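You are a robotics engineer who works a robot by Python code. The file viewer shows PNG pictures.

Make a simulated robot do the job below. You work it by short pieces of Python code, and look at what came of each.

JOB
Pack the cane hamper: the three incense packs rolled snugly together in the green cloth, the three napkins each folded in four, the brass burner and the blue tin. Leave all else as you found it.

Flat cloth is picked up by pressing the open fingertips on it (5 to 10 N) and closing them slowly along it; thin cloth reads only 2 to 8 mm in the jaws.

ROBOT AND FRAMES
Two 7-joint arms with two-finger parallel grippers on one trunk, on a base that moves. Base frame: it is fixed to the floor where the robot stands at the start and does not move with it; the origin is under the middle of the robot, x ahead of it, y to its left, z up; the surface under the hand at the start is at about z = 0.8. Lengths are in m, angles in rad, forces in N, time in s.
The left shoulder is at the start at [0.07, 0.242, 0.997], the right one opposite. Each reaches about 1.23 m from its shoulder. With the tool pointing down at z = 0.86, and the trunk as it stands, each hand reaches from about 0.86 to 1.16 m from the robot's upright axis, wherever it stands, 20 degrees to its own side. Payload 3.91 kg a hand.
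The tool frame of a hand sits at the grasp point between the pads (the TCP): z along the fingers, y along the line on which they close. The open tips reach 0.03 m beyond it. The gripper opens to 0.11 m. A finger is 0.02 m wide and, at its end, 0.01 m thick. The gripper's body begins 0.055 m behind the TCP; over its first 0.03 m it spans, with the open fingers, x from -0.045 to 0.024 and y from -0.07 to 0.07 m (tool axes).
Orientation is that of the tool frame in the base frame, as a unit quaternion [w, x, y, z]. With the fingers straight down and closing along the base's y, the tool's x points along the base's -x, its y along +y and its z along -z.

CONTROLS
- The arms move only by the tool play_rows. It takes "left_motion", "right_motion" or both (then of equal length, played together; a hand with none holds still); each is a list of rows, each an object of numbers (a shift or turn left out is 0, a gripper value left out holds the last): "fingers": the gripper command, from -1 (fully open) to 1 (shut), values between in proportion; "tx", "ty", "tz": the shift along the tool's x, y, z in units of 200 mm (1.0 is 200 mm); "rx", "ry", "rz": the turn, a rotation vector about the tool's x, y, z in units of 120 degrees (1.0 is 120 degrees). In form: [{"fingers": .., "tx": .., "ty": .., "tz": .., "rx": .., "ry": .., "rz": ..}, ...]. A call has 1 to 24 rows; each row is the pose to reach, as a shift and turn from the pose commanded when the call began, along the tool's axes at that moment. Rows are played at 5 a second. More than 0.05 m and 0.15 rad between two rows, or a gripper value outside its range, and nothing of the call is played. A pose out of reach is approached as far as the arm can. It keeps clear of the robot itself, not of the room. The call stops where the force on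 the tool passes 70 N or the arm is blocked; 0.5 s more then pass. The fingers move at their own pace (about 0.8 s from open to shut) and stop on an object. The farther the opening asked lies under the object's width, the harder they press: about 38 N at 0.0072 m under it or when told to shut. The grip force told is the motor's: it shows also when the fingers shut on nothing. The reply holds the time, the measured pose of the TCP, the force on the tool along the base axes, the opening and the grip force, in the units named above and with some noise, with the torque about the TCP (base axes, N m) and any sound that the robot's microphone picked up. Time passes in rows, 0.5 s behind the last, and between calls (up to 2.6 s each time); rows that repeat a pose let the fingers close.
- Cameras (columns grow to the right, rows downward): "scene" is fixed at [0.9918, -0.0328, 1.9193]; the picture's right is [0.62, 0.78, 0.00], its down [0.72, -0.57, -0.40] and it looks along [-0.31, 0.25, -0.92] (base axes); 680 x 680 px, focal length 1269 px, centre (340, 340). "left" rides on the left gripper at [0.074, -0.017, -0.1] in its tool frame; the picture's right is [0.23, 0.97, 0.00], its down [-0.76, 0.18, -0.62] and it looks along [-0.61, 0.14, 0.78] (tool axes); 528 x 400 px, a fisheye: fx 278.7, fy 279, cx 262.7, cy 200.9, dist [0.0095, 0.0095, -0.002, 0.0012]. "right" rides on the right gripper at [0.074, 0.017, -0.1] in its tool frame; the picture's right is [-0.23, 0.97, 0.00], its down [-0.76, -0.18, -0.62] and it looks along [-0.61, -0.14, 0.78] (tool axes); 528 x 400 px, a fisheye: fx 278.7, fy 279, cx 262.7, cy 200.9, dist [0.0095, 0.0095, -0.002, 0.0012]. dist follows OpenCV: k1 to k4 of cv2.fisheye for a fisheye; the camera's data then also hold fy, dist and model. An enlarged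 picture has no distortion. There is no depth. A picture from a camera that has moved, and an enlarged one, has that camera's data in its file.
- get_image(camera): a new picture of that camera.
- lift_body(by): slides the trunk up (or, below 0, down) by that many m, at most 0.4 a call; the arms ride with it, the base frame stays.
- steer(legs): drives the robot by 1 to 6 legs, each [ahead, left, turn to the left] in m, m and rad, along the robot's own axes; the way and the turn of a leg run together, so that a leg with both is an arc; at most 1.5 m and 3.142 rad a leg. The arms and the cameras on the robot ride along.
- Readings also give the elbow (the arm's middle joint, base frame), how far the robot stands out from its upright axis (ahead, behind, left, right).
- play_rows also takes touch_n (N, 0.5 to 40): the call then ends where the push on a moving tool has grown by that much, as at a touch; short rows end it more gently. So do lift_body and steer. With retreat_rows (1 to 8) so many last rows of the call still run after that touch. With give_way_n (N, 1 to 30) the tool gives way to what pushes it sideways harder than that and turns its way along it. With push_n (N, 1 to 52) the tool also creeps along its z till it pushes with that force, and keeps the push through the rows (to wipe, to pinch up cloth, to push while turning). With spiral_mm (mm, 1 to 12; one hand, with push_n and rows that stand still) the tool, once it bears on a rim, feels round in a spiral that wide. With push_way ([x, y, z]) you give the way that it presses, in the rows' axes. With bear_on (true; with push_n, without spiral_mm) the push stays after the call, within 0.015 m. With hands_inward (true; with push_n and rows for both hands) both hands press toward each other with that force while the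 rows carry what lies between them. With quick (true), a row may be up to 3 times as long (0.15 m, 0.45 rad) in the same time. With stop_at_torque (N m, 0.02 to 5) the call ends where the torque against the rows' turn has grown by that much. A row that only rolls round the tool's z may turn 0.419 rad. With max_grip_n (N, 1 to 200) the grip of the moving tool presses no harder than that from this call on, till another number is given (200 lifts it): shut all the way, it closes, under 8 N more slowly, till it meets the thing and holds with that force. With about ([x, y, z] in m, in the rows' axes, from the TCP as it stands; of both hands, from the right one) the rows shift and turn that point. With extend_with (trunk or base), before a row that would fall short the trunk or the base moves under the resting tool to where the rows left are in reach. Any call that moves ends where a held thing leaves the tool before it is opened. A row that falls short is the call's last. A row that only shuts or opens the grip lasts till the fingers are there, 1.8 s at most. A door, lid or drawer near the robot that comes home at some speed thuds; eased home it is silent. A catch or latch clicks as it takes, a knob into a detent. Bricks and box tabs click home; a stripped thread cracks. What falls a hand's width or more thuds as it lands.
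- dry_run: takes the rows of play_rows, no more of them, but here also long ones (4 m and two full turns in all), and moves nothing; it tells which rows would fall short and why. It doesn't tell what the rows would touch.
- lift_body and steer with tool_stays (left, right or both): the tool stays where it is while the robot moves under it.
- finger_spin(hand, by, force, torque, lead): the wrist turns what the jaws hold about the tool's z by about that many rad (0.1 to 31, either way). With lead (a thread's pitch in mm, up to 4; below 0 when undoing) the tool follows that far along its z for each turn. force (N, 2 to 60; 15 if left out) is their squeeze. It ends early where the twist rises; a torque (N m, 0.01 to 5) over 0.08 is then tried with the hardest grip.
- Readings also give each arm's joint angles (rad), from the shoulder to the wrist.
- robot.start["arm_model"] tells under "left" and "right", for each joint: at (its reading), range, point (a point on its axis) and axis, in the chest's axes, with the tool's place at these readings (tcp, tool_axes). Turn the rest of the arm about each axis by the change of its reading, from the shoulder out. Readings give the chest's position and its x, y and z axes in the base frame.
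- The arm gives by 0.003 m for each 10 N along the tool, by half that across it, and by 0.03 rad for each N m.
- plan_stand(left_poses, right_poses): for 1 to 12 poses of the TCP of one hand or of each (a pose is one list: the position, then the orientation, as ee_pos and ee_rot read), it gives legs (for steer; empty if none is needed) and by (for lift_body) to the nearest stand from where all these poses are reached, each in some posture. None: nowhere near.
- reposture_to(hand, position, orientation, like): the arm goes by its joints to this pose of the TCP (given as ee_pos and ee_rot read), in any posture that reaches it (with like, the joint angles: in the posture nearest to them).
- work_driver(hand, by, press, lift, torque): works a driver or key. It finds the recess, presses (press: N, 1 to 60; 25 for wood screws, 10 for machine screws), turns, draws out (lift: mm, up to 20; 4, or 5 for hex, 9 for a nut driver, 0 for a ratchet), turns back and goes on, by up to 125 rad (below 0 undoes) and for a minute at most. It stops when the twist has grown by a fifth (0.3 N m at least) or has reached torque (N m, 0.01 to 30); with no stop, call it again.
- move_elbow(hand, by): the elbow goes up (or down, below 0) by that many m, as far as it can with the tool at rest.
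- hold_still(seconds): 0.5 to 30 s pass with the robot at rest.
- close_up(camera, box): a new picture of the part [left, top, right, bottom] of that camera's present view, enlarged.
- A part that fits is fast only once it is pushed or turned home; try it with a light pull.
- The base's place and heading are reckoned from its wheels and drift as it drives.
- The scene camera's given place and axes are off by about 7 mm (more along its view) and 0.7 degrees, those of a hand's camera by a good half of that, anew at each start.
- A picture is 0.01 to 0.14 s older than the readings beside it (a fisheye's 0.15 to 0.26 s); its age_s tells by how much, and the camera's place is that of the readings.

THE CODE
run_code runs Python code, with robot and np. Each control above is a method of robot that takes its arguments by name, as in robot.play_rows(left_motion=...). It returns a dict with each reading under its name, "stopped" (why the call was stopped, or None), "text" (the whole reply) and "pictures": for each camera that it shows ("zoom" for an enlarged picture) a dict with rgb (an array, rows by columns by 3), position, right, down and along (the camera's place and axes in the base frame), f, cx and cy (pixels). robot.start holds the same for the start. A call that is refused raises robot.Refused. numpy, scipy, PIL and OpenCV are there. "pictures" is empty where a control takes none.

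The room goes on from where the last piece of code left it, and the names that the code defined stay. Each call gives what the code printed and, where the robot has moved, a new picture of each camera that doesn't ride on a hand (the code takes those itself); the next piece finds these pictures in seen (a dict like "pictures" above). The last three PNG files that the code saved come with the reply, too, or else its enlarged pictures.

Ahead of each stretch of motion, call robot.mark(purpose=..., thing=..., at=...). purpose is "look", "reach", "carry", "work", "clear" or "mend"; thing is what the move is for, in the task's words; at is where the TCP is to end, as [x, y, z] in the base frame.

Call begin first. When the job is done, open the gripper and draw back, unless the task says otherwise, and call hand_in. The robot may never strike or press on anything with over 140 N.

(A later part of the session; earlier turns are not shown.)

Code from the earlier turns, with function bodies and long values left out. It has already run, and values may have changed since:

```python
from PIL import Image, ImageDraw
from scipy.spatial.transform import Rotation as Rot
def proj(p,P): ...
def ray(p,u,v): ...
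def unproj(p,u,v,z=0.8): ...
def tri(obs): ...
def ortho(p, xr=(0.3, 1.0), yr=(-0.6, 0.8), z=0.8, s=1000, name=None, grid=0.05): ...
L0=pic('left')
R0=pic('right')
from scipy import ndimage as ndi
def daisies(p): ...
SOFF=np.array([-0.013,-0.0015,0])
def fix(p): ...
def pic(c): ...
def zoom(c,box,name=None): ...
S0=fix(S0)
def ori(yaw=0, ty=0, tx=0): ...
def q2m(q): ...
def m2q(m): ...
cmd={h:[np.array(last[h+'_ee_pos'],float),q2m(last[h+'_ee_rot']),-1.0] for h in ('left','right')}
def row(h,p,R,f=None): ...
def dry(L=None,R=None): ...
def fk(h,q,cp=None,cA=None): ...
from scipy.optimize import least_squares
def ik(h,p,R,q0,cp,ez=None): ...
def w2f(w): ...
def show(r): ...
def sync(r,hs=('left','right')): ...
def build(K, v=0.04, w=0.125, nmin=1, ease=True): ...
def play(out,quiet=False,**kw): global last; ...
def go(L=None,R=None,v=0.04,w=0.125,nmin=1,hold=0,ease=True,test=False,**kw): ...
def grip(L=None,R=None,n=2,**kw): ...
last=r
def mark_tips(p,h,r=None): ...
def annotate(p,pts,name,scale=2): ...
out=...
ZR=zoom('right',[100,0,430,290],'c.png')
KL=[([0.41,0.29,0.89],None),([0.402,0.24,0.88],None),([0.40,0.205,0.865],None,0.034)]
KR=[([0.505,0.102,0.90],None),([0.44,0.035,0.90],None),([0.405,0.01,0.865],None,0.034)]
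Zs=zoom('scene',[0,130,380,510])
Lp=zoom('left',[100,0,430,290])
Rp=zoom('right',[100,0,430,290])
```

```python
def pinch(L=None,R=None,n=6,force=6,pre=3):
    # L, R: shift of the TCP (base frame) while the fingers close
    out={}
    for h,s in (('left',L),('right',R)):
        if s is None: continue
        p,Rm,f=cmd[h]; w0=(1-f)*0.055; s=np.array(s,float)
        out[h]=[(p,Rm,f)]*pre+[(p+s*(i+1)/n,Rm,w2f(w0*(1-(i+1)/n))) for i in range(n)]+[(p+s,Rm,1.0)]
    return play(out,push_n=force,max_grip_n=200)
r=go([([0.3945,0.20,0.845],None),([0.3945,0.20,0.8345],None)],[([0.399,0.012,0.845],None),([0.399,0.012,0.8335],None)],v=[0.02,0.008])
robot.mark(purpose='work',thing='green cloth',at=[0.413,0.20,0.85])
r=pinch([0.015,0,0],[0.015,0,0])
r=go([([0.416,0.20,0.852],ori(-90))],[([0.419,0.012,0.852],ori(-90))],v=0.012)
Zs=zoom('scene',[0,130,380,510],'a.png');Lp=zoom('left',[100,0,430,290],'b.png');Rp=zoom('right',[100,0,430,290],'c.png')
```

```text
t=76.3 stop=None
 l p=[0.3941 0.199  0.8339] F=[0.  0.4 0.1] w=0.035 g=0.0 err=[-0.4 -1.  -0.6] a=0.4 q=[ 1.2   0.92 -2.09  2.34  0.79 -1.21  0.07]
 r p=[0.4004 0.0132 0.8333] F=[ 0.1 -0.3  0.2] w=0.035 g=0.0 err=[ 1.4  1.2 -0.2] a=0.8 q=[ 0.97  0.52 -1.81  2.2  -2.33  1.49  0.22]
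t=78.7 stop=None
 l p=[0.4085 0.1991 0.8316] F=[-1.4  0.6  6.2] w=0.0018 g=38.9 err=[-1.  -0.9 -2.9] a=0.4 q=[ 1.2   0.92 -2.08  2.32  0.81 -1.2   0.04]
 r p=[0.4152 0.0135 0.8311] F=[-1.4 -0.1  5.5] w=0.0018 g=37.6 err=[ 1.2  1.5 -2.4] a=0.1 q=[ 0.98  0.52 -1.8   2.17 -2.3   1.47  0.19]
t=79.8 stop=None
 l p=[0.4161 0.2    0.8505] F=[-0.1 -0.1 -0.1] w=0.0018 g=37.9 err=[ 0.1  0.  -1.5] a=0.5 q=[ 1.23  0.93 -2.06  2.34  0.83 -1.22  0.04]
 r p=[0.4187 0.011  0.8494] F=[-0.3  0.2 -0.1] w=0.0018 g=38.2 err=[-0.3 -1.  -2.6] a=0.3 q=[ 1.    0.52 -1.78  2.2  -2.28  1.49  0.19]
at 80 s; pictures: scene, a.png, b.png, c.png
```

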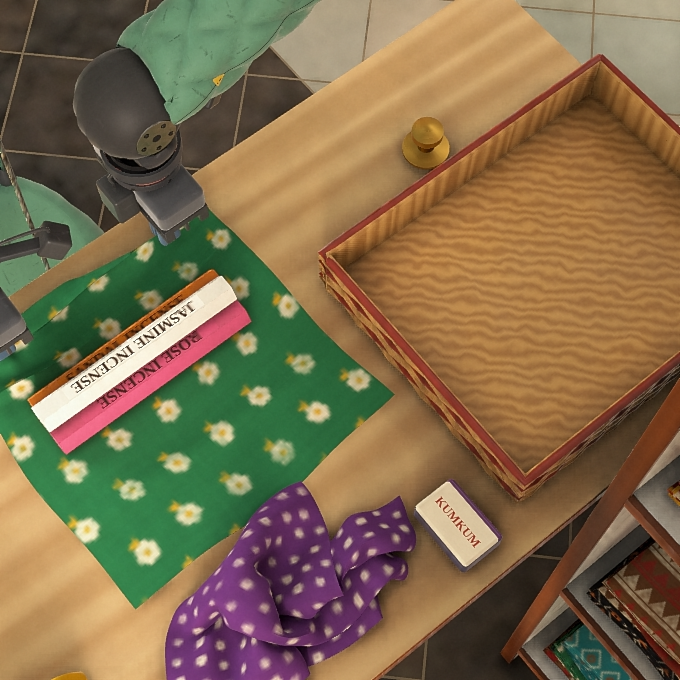

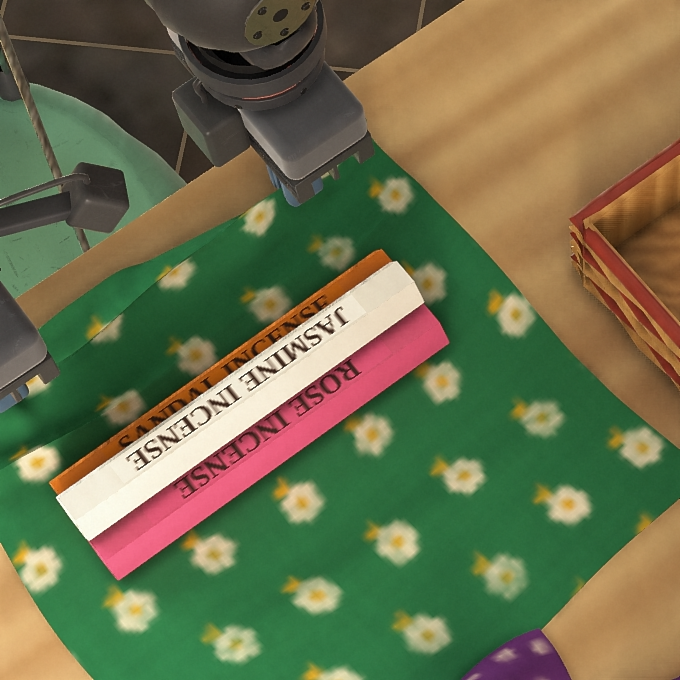

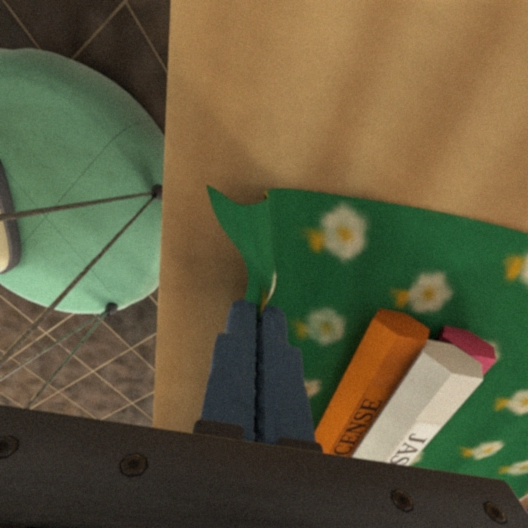

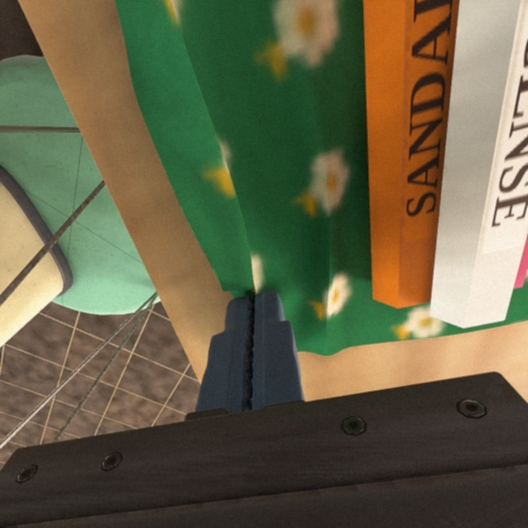

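```python
def tip(p,Rm,wd=None): return (np.array(p,float)-0.03*Rm[:,2],Rm,wd)
robot.mark(purpose='work',thing='green cloth',at=[0.535,0.20,0.877])
pts=[(0.432,0.848,5),(0.455,0.865,15),(0.48,0.869,25),(0.503,0.863,35),(0.516,0.855,40)]
KL=[tip([x,0.20,z],ori(-90,t)) for x,z,t in pts];KR=[tip([x+0.002,0.011,z],ori(-90,t)) for x,z,t in pts]
r=go(KL,KR,v=0.018,w=0.08)
Zs=zoom('scene',[0,170,380,550],'a.png');Lp=zoom('left',[100,0,430,290],'b.png');Rp=zoom('right',[100,0,430,290],'c.png')
```

```text
t=83.2 stop=None
 l p=[0.5353 0.2009 0.8761] F=[ 0.5 -1.1 -0.2] w=0.0018 g=38.6 err=[ 0.   0.9 -1.9] a=0.4 q=[ 1.32  0.78 -1.95  1.88  1.84 -1.43 -0.55]
 r p=[0.5371 0.0103 0.8769] F=[-0.4  0.3  0.2] w=0.0018 g=38.0 err=[-0.2 -0.7 -1.1] a=0.4 q=[ 1.03  0.48 -1.57  1.76 -1.43  1.61 -0.29]
at 83 s; pictures: scene, a.png, b.png, c.png
```

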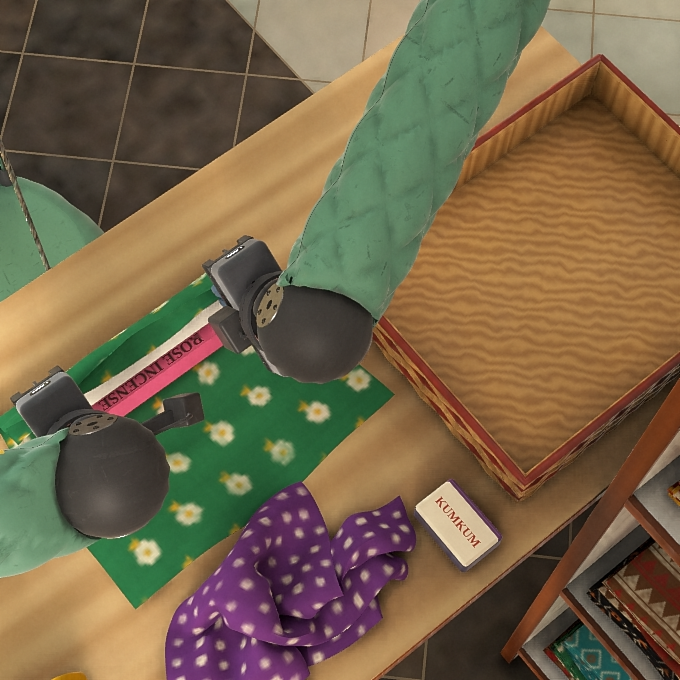

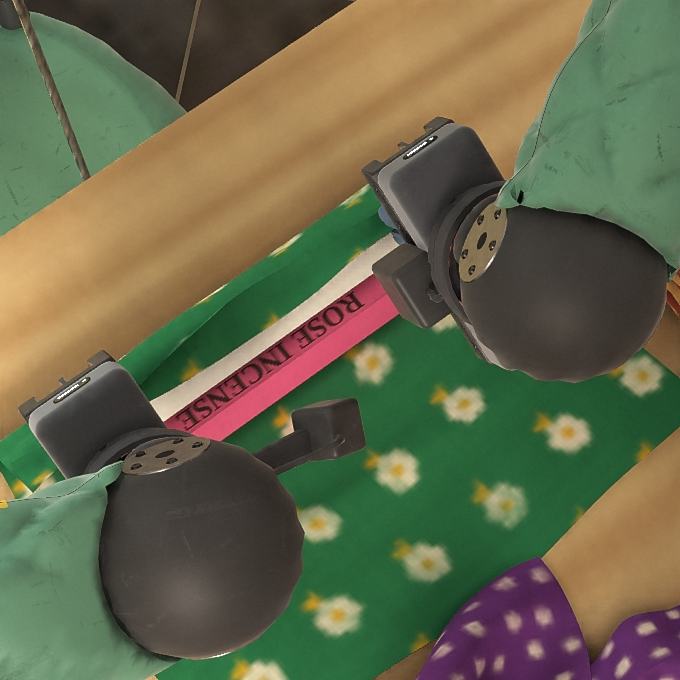

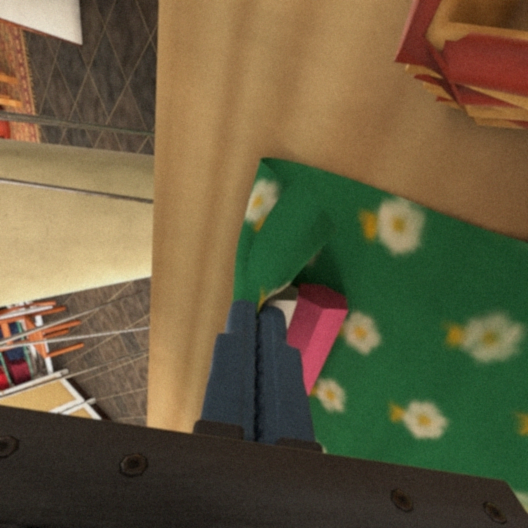

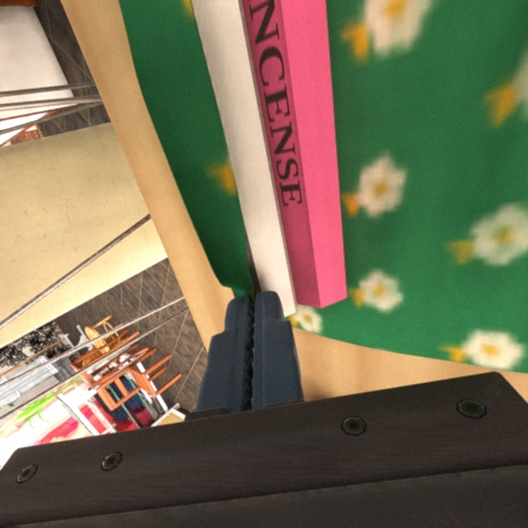

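```python
Zs=zoom('scene',[30,230,290,490])
ortho(Zs,xr=(0.42,0.58),yr=(-0.06,0.28),z=0.815,s=3000,name='a.png',grid=0.02)
Lp=zoom('left',[200,70,340,230],'b.png');Rp=zoom('right',[180,60,340,240],'c.png')
```

```text
at 83 s; pictures: a.png, b.png, c.png
```

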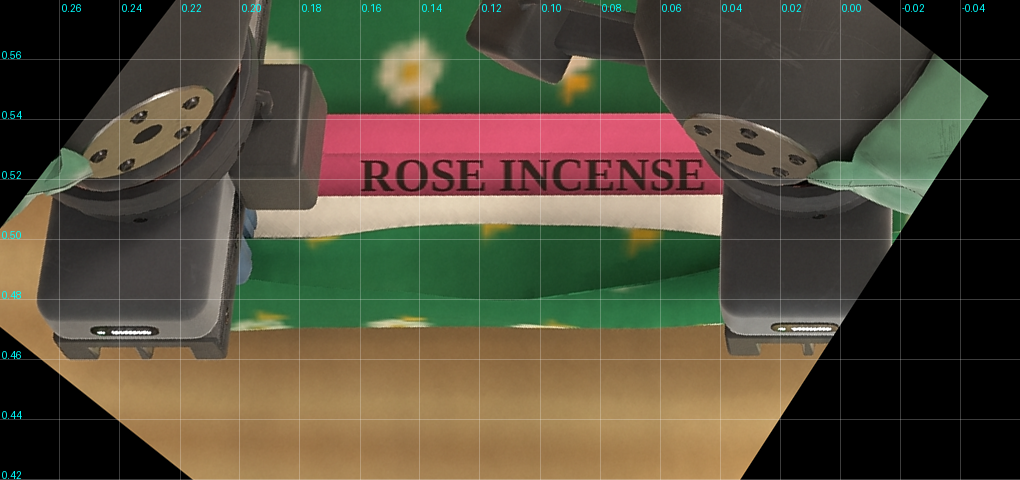

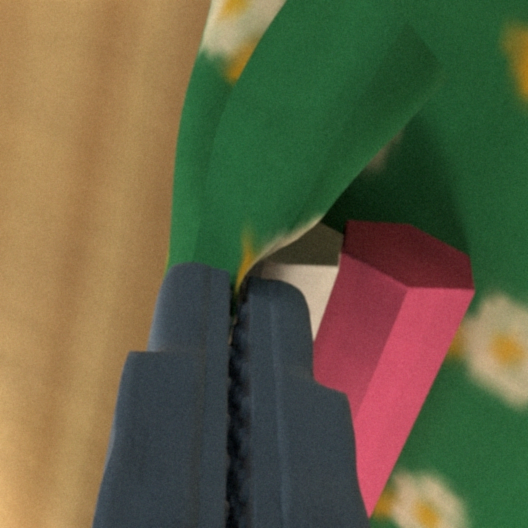

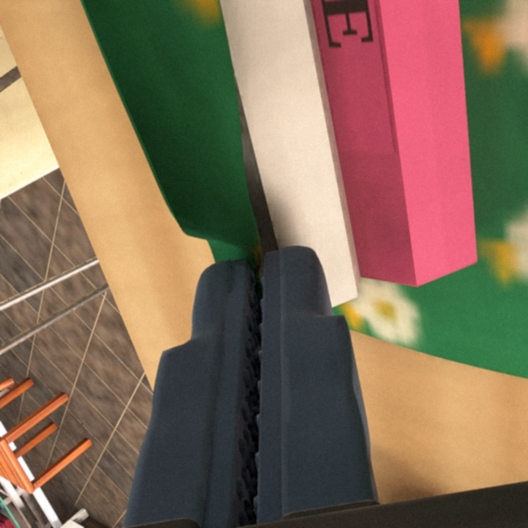

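```python
robot.mark(purpose='work',thing='green cloth',at=[0.50,0.20,0.89])
r=go([tip([0.524,0.20,0.852],ori(-90,40))],[tip([0.526,0.011,0.852],ori(-90,40))],v=0.005,quiet=True)
pts=[(0.520,0.857,35,0.012),(0.507,0.866,20,0.04),(0.498,0.866,5,0.06)]
KL=[tip([x,0.20,z],ori(-90,t),wd) for x,z,t,wd in pts];KR=[tip([x,0.011,z],ori(-90,t),wd) for x,z,t,wd in pts]
r=go(KL,KR,v=0.008,w=0.1)
Zs=zoom('scene',[0,190,340,530],'a.png');Lp=zoom('left',[130,20,400,260],'b.png');Rp=zoom('right',[130,20,400,260],'c.png')
```

```text
t=87.4 stop=None
 l p=[0.5008 0.2    0.8951] F=[ 0.7 -0.2  0.1] w=0.0602 g=0.1 err=[ 0.2  0.  -0.8] a=0.2 q=[ 1.37  0.91 -2.01  2.23  1.15 -1.21 -0.15]
 r p=[0.5004 0.0105 0.8945] F=[0.1 0.  0.2] w=0.06 g=0.0 err=[-0.2 -0.5 -1.4] a=0.5 q=[ 1.09  0.54 -1.69  2.11 -2.04  1.48  0.04]
at 87 s; pictures: scene, a.png, b.png, c.png
```

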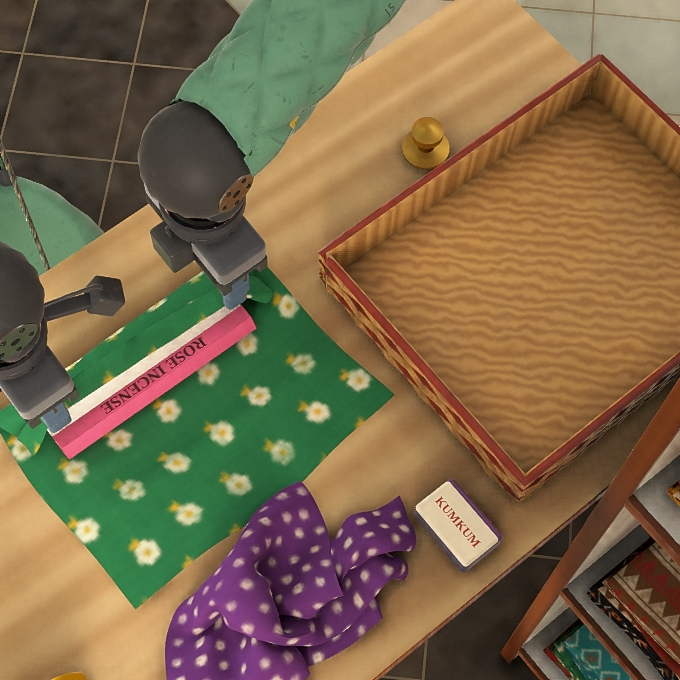

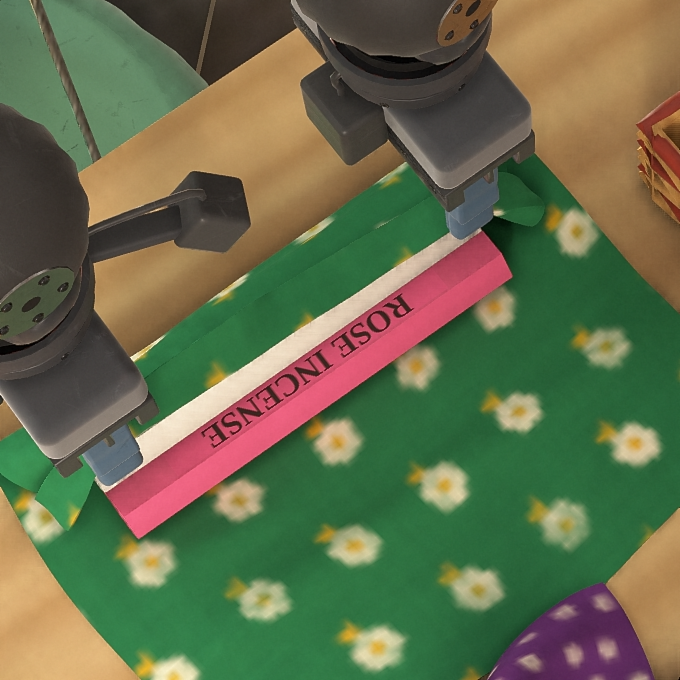

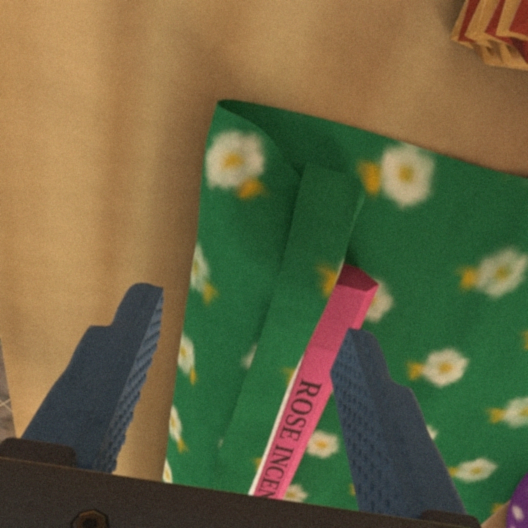

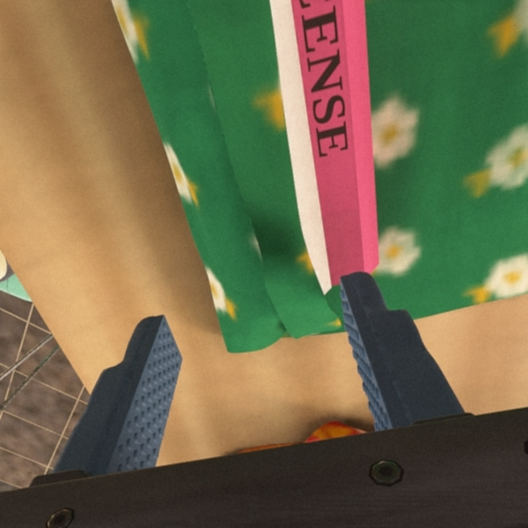

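```python
Zs=zoom('scene',[100,340,420,660])
print(unproj(pic('scene'),395,397,.801),unproj(pic('scene'),135,609,.801))
robot.mark(purpose='reach',thing='green cloth, far corners',at=[0.667,0.257,0.832])
KL=[([0.55,0.21,0.915],ori(-80),0.04),([0.645,0.245,0.90],ori(-50),0.028),([0.664,0.254,0.875],ori(-45))]
KR=[([0.55,0.0,0.915],ori(-100),0.04),([0.655,-0.015,0.90],ori(-130),0.028),([0.677,-0.021,0.875],ori(-135))]
r=go(KL,KR,v=0.035)
Lp=zoom('left',[130,40,400,280]);Rp=zoom('right',[130,40,400,280]);Zs=zoom('scene',[100,340,420,660])
ortho(Lp,xr=(0.6,0.74),yr=(0.18,0.33),z=0.801,s=4000,name='a.png',grid=0.01)
ortho(Rp,xr=(0.6,0.74),yr=(-0.09,0.06),z=0.801,s=4000,name='b.png',grid=0.01)
ortho(Zs,xr=(0.58,0.76),yr=(-0.09,0.33),z=0.801,s=2500,name='c.png',grid=0.02)
```

```text
[0.6798 0.2689 0.801 ] [ 0.6916 -0.0365  0.801 ]
t=89.5 stop=None
 l p=[0.6642 0.2546 0.8747] F=[-0.1 -0.2  0.2] w=0.0278 g=0.1 err=[ 0.2  0.6 -0.3] a=0.5 q=[ 1.34  0.9  -1.89  1.92  1.23 -1.17  0.34]
 r p=[ 0.6765 -0.023   0.8741] F=[-0.2  0.1  0.2] w=0.028 g=0.1 err=[-0.5 -2.  -0.9] a=0.3 q=[ 1.07  0.54 -1.53  1.8  -2.05  1.45  0.5 ]
at 89 s; pictures: scene, a.png, b.png, c.png
```

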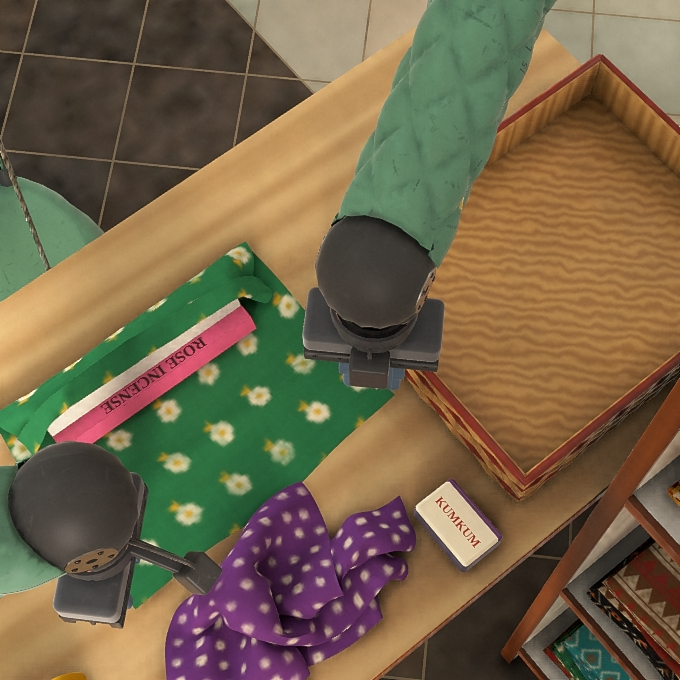

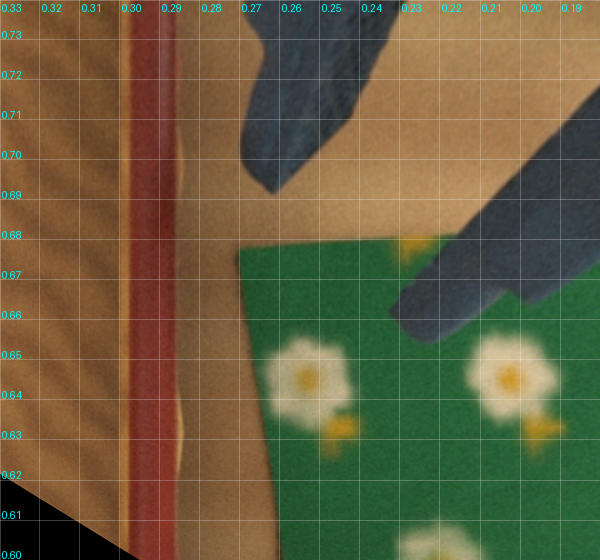

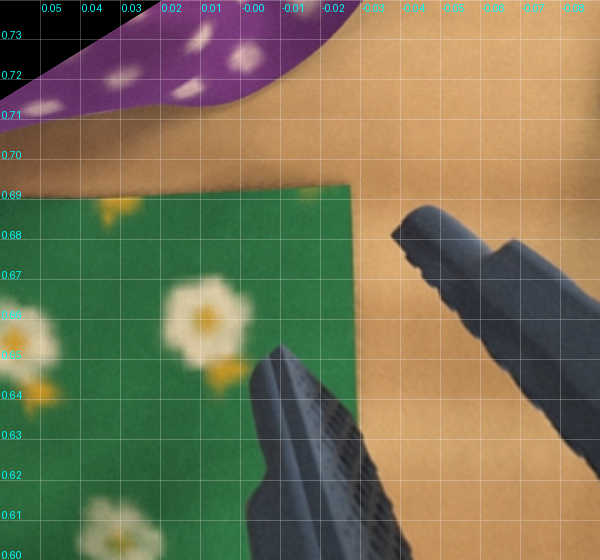

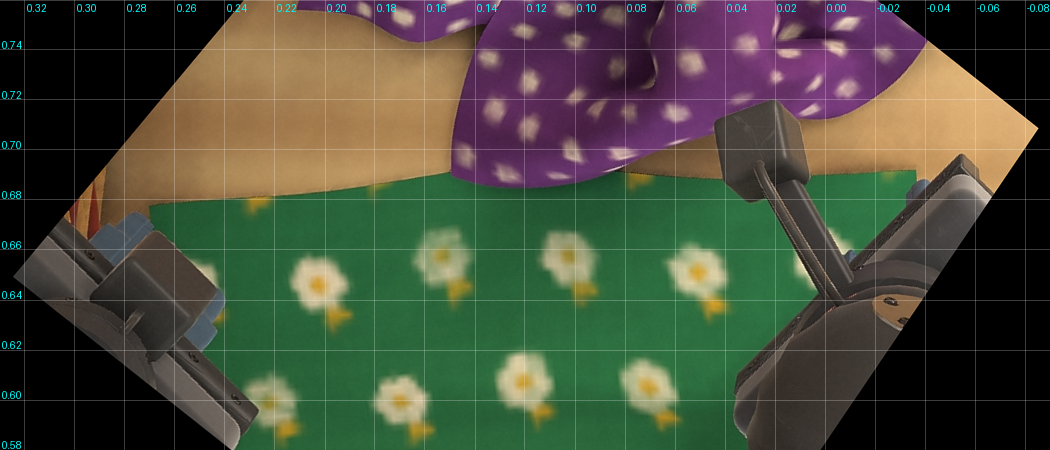

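```python
def raw(p):
    q=dict(p)
    if q.get('fixed'): q['position']=q['position']-SOFF; q['fixed']=False
    return q
def dais(p,xr,yr):
    s=2000; im=ortho(p,xr,yr,0.8015,s).astype(float)
    r,g,b=im[...,0],im[...,1],im[...,2]
    green=ndi.binary_opening((g>1.35*r)&(g>1.1*b),iterations=1)
    white=(r>0.9*g)&(b>0.55*r)&(r>b)&(r>85)
    white=ndi.binary_fill_holes(ndi.binary_closing(white,iterations=3))
    l,n=ndi.label(white);out=[]
    for i in range(1,n+1):
        m=l==i;a=m.sum()
        if 800<a<2200:
            ring=ndi.binary_dilation(m,iterations=10)&~ndi.binary_dilation(m,iterations=6)
            if green[ring].mean()<0.75: continue
            v,u=ndi.center_of_mass(m); P=np.array([xr[1]-(v+.5)/s,yr[1]-(u+.5)/s,0.8015]); out.append((P,proj(p,P)))
    return out
Ln=pic('left');Rn=pic('right');Sn=pic('scene')
sets=[([('scene',S0),('left',L0),('right',R0)],(0.39,0.72)),([('scene',Sn),('left',Ln),('right',Rn)],(0.53,0.70))]
OBS=[]
for views,xr in sets:
    cl=[]
    for nm,p in views:
        for P,uv in dais(p,xr,(-0.05,0.28)):
            for c in cl:
                if np.linalg.norm(c[0]-P)<0.016: c[1].append((nm,raw(p),uv));break
            else: cl.append([P,[(nm,raw(p),uv)]])
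    cl=[c for c in cl if len(c[1])>1]; print([''.join(o[0][0] for o in c[1]) for c in cl]); OBS+=[c[1] for c in cl]
OBS.append([('scene',raw(Zs),proj(Zs,np.array([0.678,0.270,.801]))),('left',Lp,proj(Lp,np.array([0.678,0.2705,.801])))])
OBS.append([('scene',raw(Zs),proj(Zs,np.array([0.692,-0.0363,.801]))),('right',Rp,proj(Rp,np.array([0.6935,-0.0275,.801])))])
def corr(p,x):
    q=dict(p);A=np.stack([p['right'],p['down'],p['along']],1)
    q['position']=p['position']+A@x[:3];B=A@Rot.from_rotvec(x[3:6]).as_matrix()
    q['right'],q['down'],q['along']=B.T;return q
IDX={'scene':0,'left':6,'right':12}
def resid(x):
    res=[]
    for ob in OBS:
        P=np.array([unproj(corr(p,x[IDX[n]:IDX[n]+6]),*uv,0.8015)[:2] for n,p,uv in ob]); res+=list(((P-P.mean(0))/0.0006).ravel())
    sg=np.array([.007,.007,.015,.012,.012,.012]+[.003,.003,.003,.006,.006,.006]*2)
    return np.r_[res,x/sg]
sol=least_squares(resid,np.zeros(18),loss='soft_l1');CAL=sol.x
print(CAL.reshape(3,6),np.sqrt(np.mean(resid(CAL)[:-18]**2))*0.6)
for ob in OBS[-2:]: print([(n,unproj(corr(p,CAL[IDX[n]:IDX[n]+6]),*uv,0.8015)) for n,p,uv in ob])
Lc=corr(Lp,CAL[6:12]);Rc=corr(Rp,CAL[12:18])
annotate(Lc,mark_tips(Lc,'left'),'a.png');annotate(Rc,mark_tips(Rc,'right'),'b.png')
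```

```text
['slr', 'slr', 'sr', 'slr', 'slr', 'slr', 'slr', 'slr', 'sr', 'sl', 'sl', 'sl', 'sl', 'sl', 'sl']
['slr', 'sr', 'sl', 'slr', 'slr', 'slr', 'slr', 'sr', 'lr']
[[-0.0098 -0.0064  0.0244  0.0033  0.0003 -0.0123]
 [ 0.0006 -0.0039  0.0052  0.002   0.0019 -0.014 ]
 [ 0.0006  0.0031 -0.0011 -0.0011  0.0052 -0.0103]] 0.4738186977701147
[('scene', array([0.6751, 0.2716, 0.8015])), ('left', array([0.6746, 0.272 , 0.8015]))]
[('scene', array([ 0.6927, -0.0293,  0.8015])), ('right', array([ 0.6919, -0.0298,  0.8015]))]
at 89 s; pictures: a.png, b.png
```

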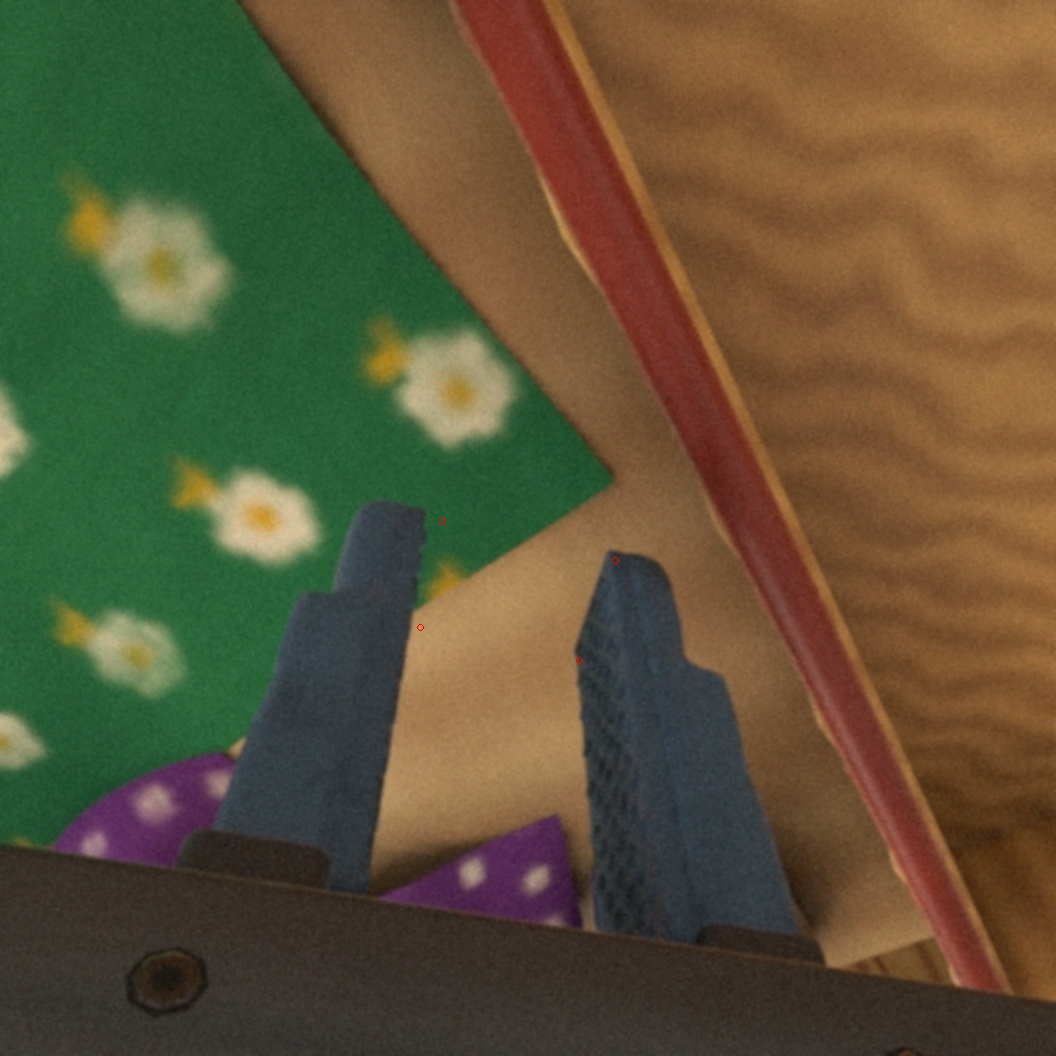

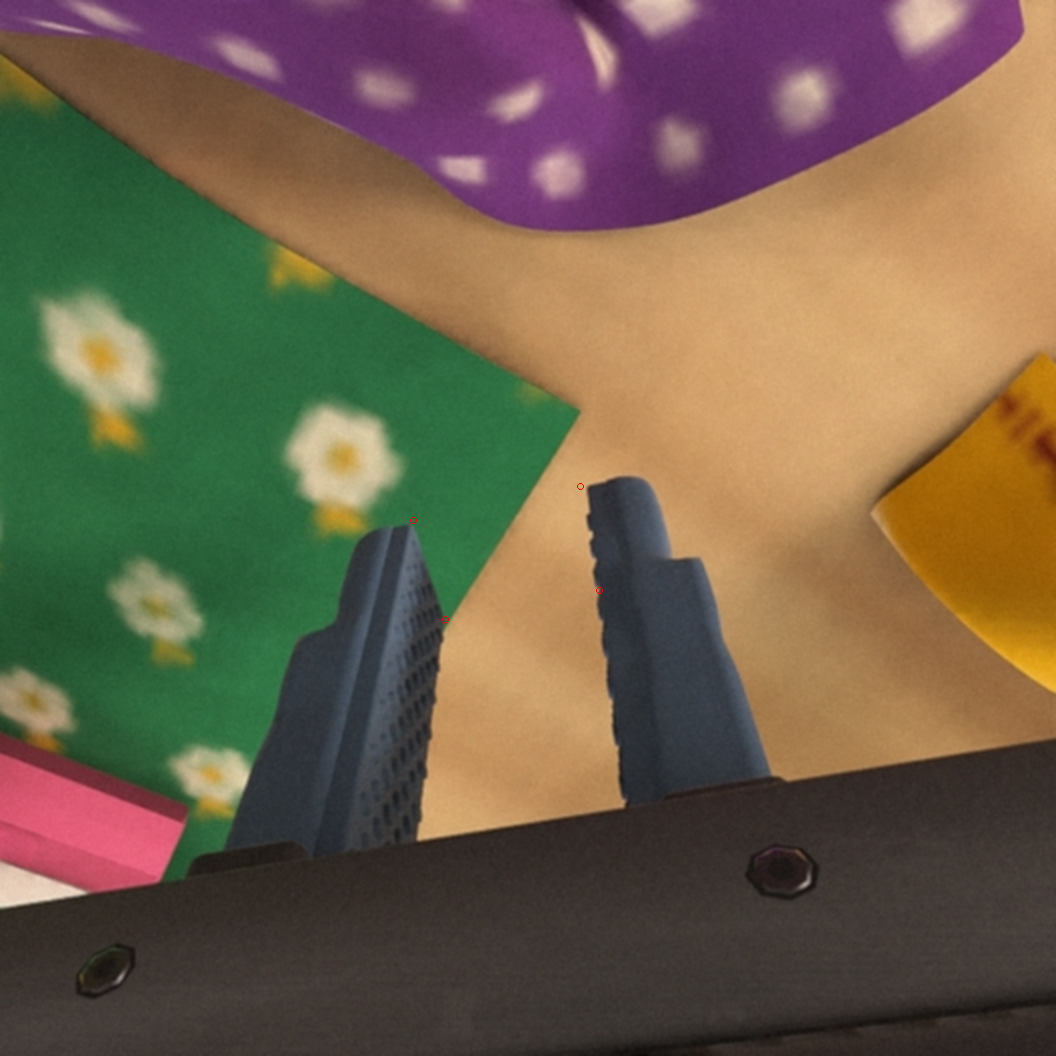

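```python
def tp(h,sx,sy,r):
    P=np.array(r[h+'_ee_pos']);T=q2m(r[h+'_ee_rot']);return P+T@[sx*0.01,sy*(r[h+'_width']/2+0.0007),0.03]
TIPS=[('left',Lp,tp('left',1,-1,last),(427,511)),('left',Lp,tp('left',1,1,last),(611,550)),('left',Lp,tp('left',-1,1,last),(575,655)),
      ('right',Rp,tp('right',1,-1,last),(411,524)),('right',Rp,tp('right',1,1,last),(587,486)),('right',Rp,tp('right',-1,-1,last),(443,622))]
def resid2(x): return np.r_[resid(x),np.concatenate([(proj(corr(p,x[IDX[n]:IDX[n]+6]),P)-np.array(uv)/2)/1.0 for n,p,P,uv in TIPS])]
sol=least_squares(resid2,CAL,loss='soft_l1');CAL=sol.x;print(CAL.reshape(3,6),resid2(CAL)[-12:])
cs=[np.mean([unproj(corr(p,CAL[IDX[n]:IDX[n]+6]),*uv,0.8015) for n,p,uv in ob],0) for ob in OBS[-2:]];print(cs)
def pic(c): return corr(robot.get_image(camera=c)['pictures'][c],CAL[IDX[c]:IDX[c]+6])
def zoom(c,box,name=None):
    p=corr(robot.close_up(camera=c,box=[int(b) for b in box])['pictures']['zoom'],CAL[IDX[c]:IDX[c]+6])
    if name: Image.fromarray(p['rgb']).save(name)
    return p
dl=np.array([-.707,-.707,0]);dr=np.array([-.707,.707,0])
pl=cs[0]+0.021*dl;pr=cs[1]+0.021*dr
r=go([([pl[0],pl[1],0.85],None),([pl[0],pl[1],0.8345],None)],[([pr[0],pr[1],0.85],None),([pr[0],pr[1],0.834],None)],v=[0.02,0.008])
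robot.mark(purpose='work',thing='green cloth',at=[0.645,0.248,0.86])
r=pinch(0.011*dl,0.011*dr,n=5)
r=go([(cmd['left'][0]+[-0.005,0,0.025],ori(-45))],[(cmd['right'][0]+[-0.005,0,0.025],ori(-135))],v=0.012)
Zs=zoom('scene',[100,290,460,650],'a.png');Lp=zoom('left',[130,40,400,280],'b.png');Rp=zoom('right',[130,40,400,280],'c.png')
```

```text
[[-0.009  -0.0037  0.0216  0.005   0.001  -0.0069]
 [ 0.0027 -0.003   0.006  -0.0003 -0.0026 -0.0125]
 [ 0.0004  0.0026 -0.0014 -0.003   0.0042 -0.0046]] [ 0.4568  0.2958  0.0409  1.4178  0.371  -0.6754  0.0607 -0.4331 -0.6292  0.5364  0.3111 -0.2378]
[array([0.6768, 0.2722, 0.8015]), array([ 0.6925, -0.0296,  0.8015])]
t=90.9 stop=None
 l p=[0.6619 0.2584 0.8336] F=[0.5 0.1 0.2] w=0.0278 g=0.1 err=[-0.1  1.1 -0.9] a=0.5 q=[ 1.28  0.88 -1.9   1.87  1.18 -1.12  0.33]
 r p=[ 0.6772 -0.0162  0.8331] F=[-0.1 -0.1  0.2] w=0.028 g=0.1 err=[-0.4 -1.4 -0.9] a=0.2 q=[ 1.03  0.52 -1.56  1.75 -2.09  1.41  0.49]
t=93.1 stop=None
 l p=[0.6553 0.2506 0.8317] F=[1.3 1.1 6.5] w=0.0018 g=38.4 err=[ 1.1  1.  -2.8] a=0.4 q=[ 1.28  0.88 -1.89  1.88  1.17 -1.12  0.35]
 r p=[ 0.6708 -0.0088  0.8311] F=[ 0.6 -0.5  6.8] w=0.002 g=3.8 err=[ 1.  -1.8 -2.9] a=0.5 q=[ 1.03  0.5  -1.56  1.75 -2.1   1.41  0.5 ]
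t=94.2 stop=None
 l p=[0.6494 0.2502 0.8545] F=[0.2 0.  0.2] w=0.0018 g=37.8 err=[-0.9 -0.4 -2.2] a=0.3 q=[ 1.3   0.9  -1.88  1.93  1.19 -1.16  0.36]
 r p=[ 0.665  -0.0087  0.8541] F=[ 0.1  0.1 -0.2] w=0.002 g=3.4 err=[-0.8  0.1 -2. ] a=0.3 q=[ 1.04  0.52 -1.54  1.79 -2.08  1.44  0.52]
at 94 s; pictures: scene, a.png, b.png, c.png
```

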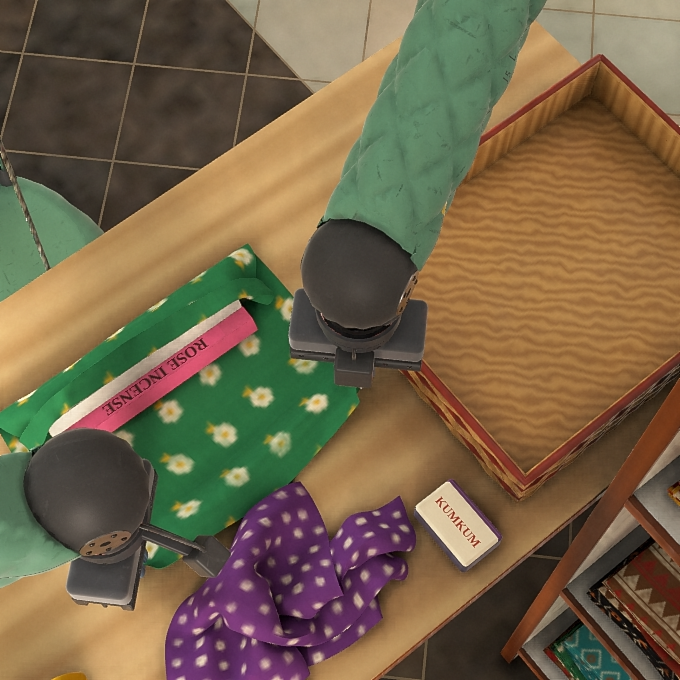

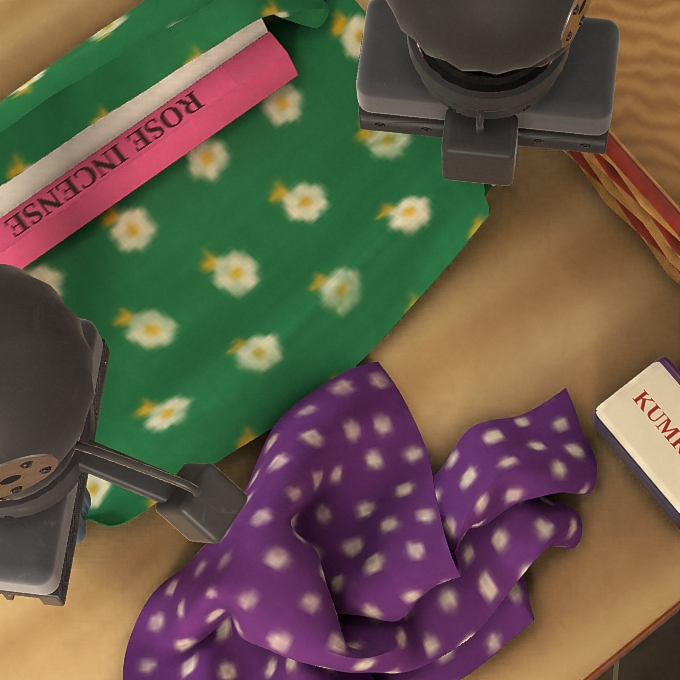

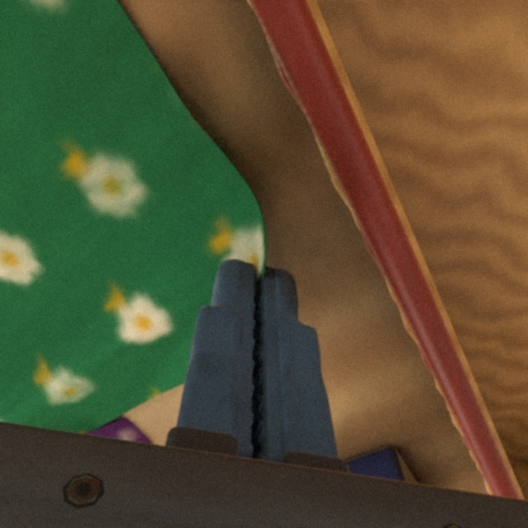

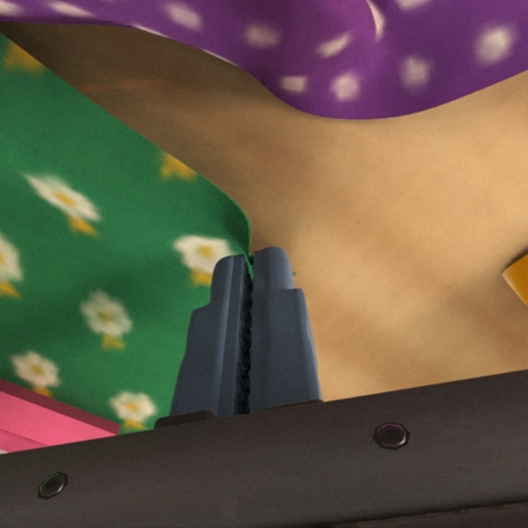

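```python
robot.mark(purpose='work',thing='green cloth',at=[0.474,0.258,0.846])
KL=[tip([0.635,0.253,0.86],ori(-55)),tip([0.594,0.257,0.901],ori(-72)),tip([0.544,0.258,0.915],ori(-90))]
KR=[tip([0.648,-0.012,0.866],ori(-125)),tip([0.60,-0.016,0.911],ori(-108)),tip([0.544,-0.018,0.926],ori(-90))]
r=go(KL,KR,v=0.025,w=0.1)
Zs=zoom('scene',[0,190,400,590],'a.png');Lp=zoom('left',[100,20,430,300],'b.png');Rp=zoom('right',[100,20,430,300],'c.png')
```

```text
t=96.6 stop=None
 l p=[0.5432 0.2578 0.9432] F=[ 0.2 -1.2  0.2] w=0.0018 g=38.2 err=[-0.8 -0.2 -1.8] a=0.4 q=[ 1.43  1.04 -1.96  2.24  1.18 -1.23 -0.28]
 r p=[ 0.543  -0.018   0.9536] F=[ 0.1  0.7 -0.4] w=0.0018 g=3.1 err=[-1.   0.  -2.4] a=0.5 q=[ 1.16  0.6  -1.62  2.15 -2.02  1.52  0.  ]
at 97 s; pictures: scene, a.png, b.png, c.png
```

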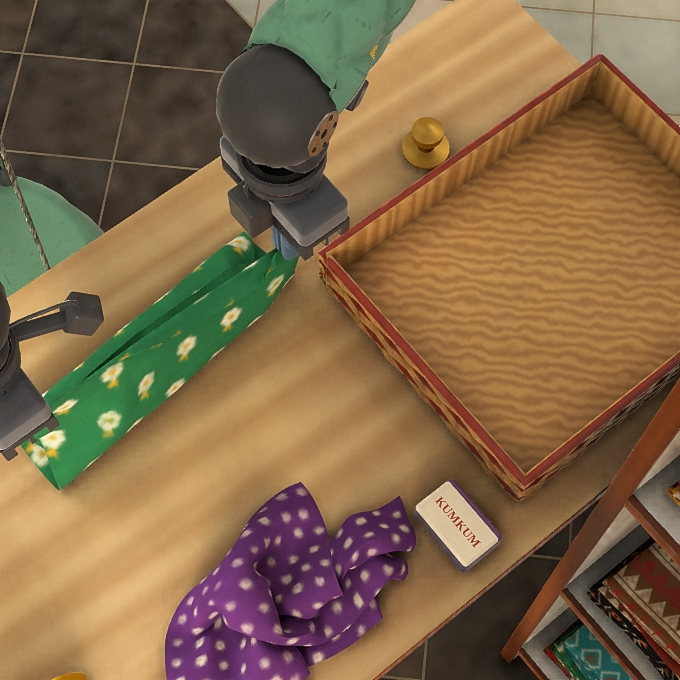

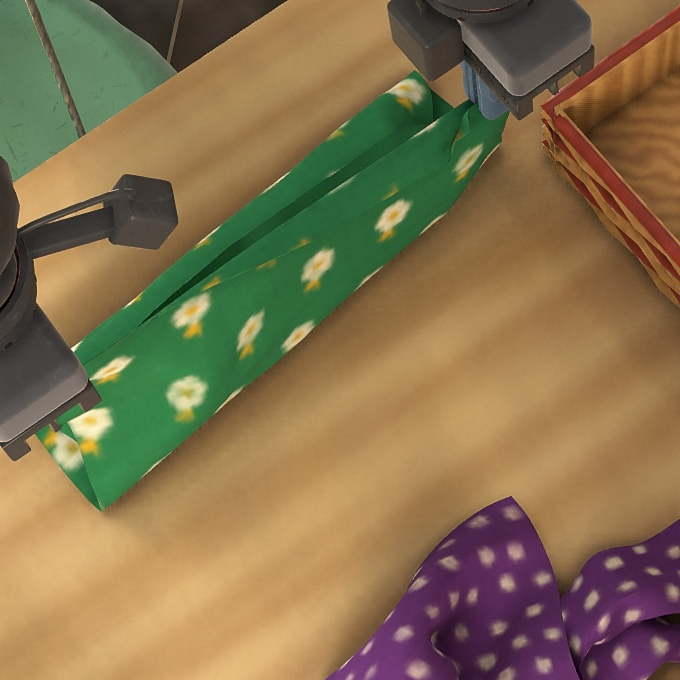

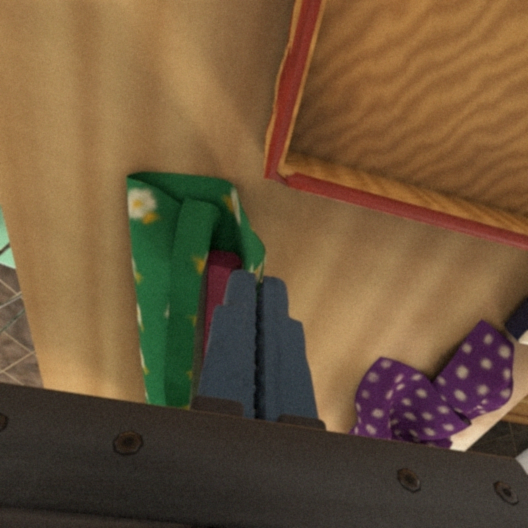

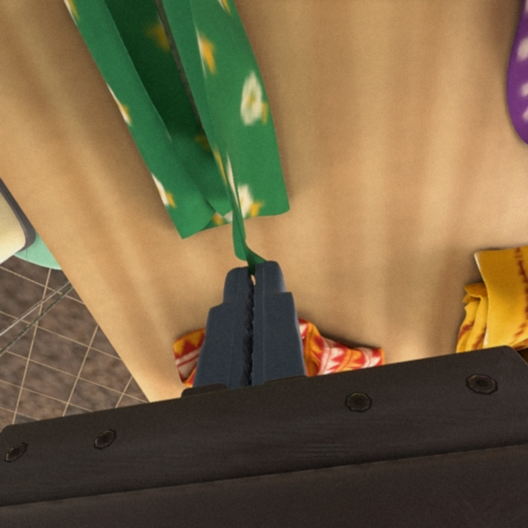

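```python
robot.mark(purpose='work',thing='green cloth',at=[0.466,0.256,0.842])
KL=[tip([0.492,0.257,0.906],ori(-105)),tip([0.460,0.256,0.872],ori(-120)),tip([0.453,0.255,0.842],ori(-130)),tip([0.464,0.255,0.812],ori(-135))]
KR=[tip([0.484,-0.017,0.917],ori(-75)),tip([0.446,-0.016,0.878],ori(-60)),tip([0.438,-0.015,0.842],ori(-50)),tip([0.452,-0.015,0.809],ori(-45))]
r=go(KL,KR,v=0.022,w=0.1)
Zs=zoom('scene',[0,170,340,510],'a.png');Lp=zoom('left',[100,20,430,300],'b.png');Rp=zoom('right',[100,20,430,300],'c.png')
```

```text
t=99.3 stop=None
 l p=[0.4625 0.2548 0.8404] F=[ 0.  -0.4  0.7] w=0.0018 g=38.0 err=[-1.5 -0.2 -1.6] a=0.4 q=[ 1.35  1.   -2.15  2.26  0.92 -1.1  -0.89]
 r p=[ 0.4509 -0.0149  0.837 ] F=[0.1 0.2 0. ] w=0.0018 g=3.0 err=[-1.1  0.1 -2. ] a=0.3 q=[ 1.11  0.56 -1.88  2.16 -2.23  1.36 -0.61]
at 99 s; pictures: scene, a.png, b.png, c.png
```

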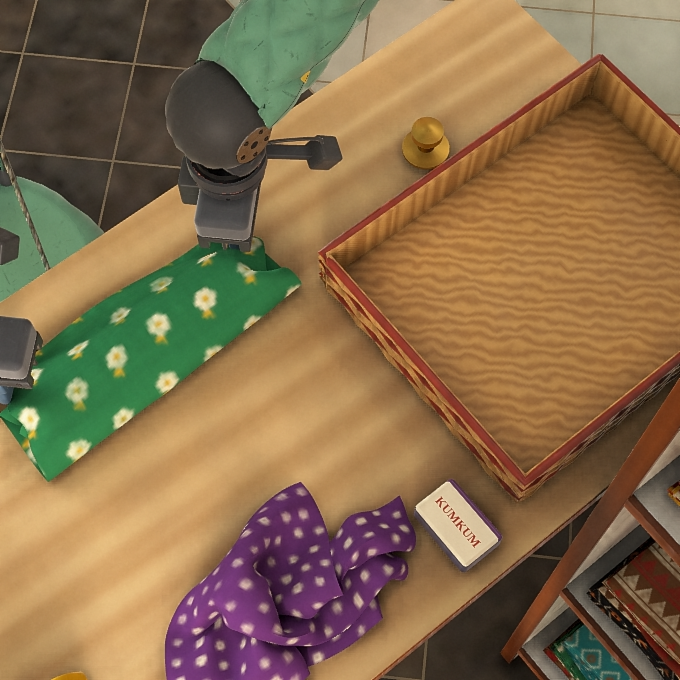

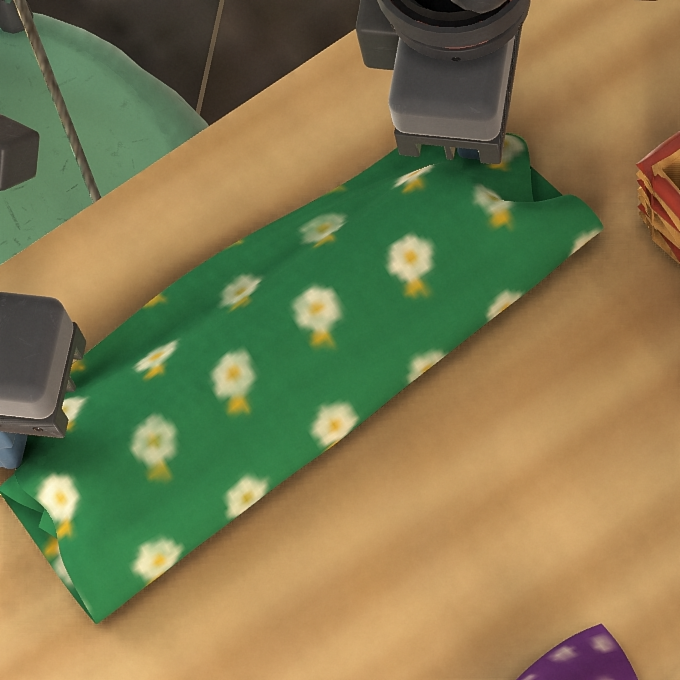

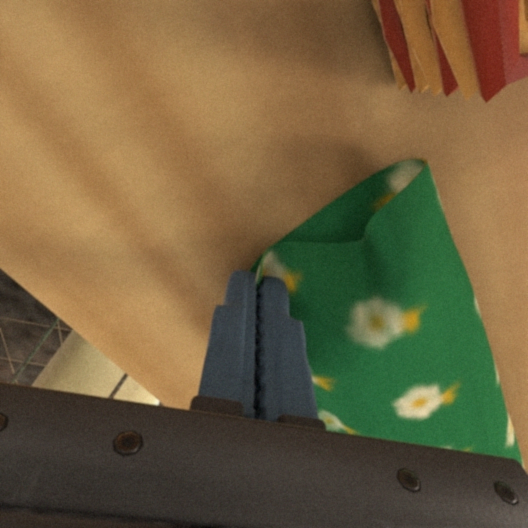

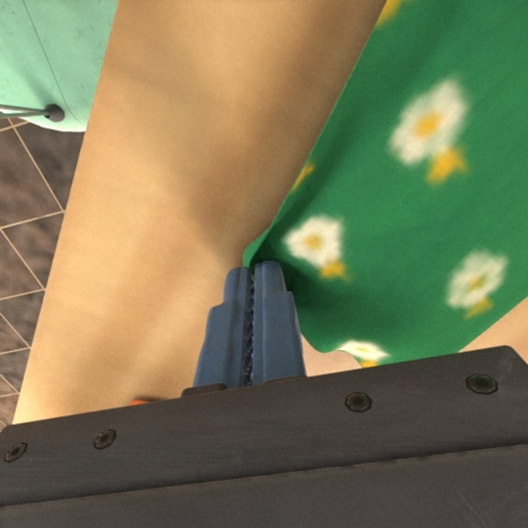

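```python
Zs=zoom('scene',[0,200,320,520])
ortho(Zs,xr=(0.40,0.60),yr=(-0.07,0.30),z=0.812,s=2800,name='a.png',grid=0.02)
```

```text
at 99 s; pictures: a.png
```

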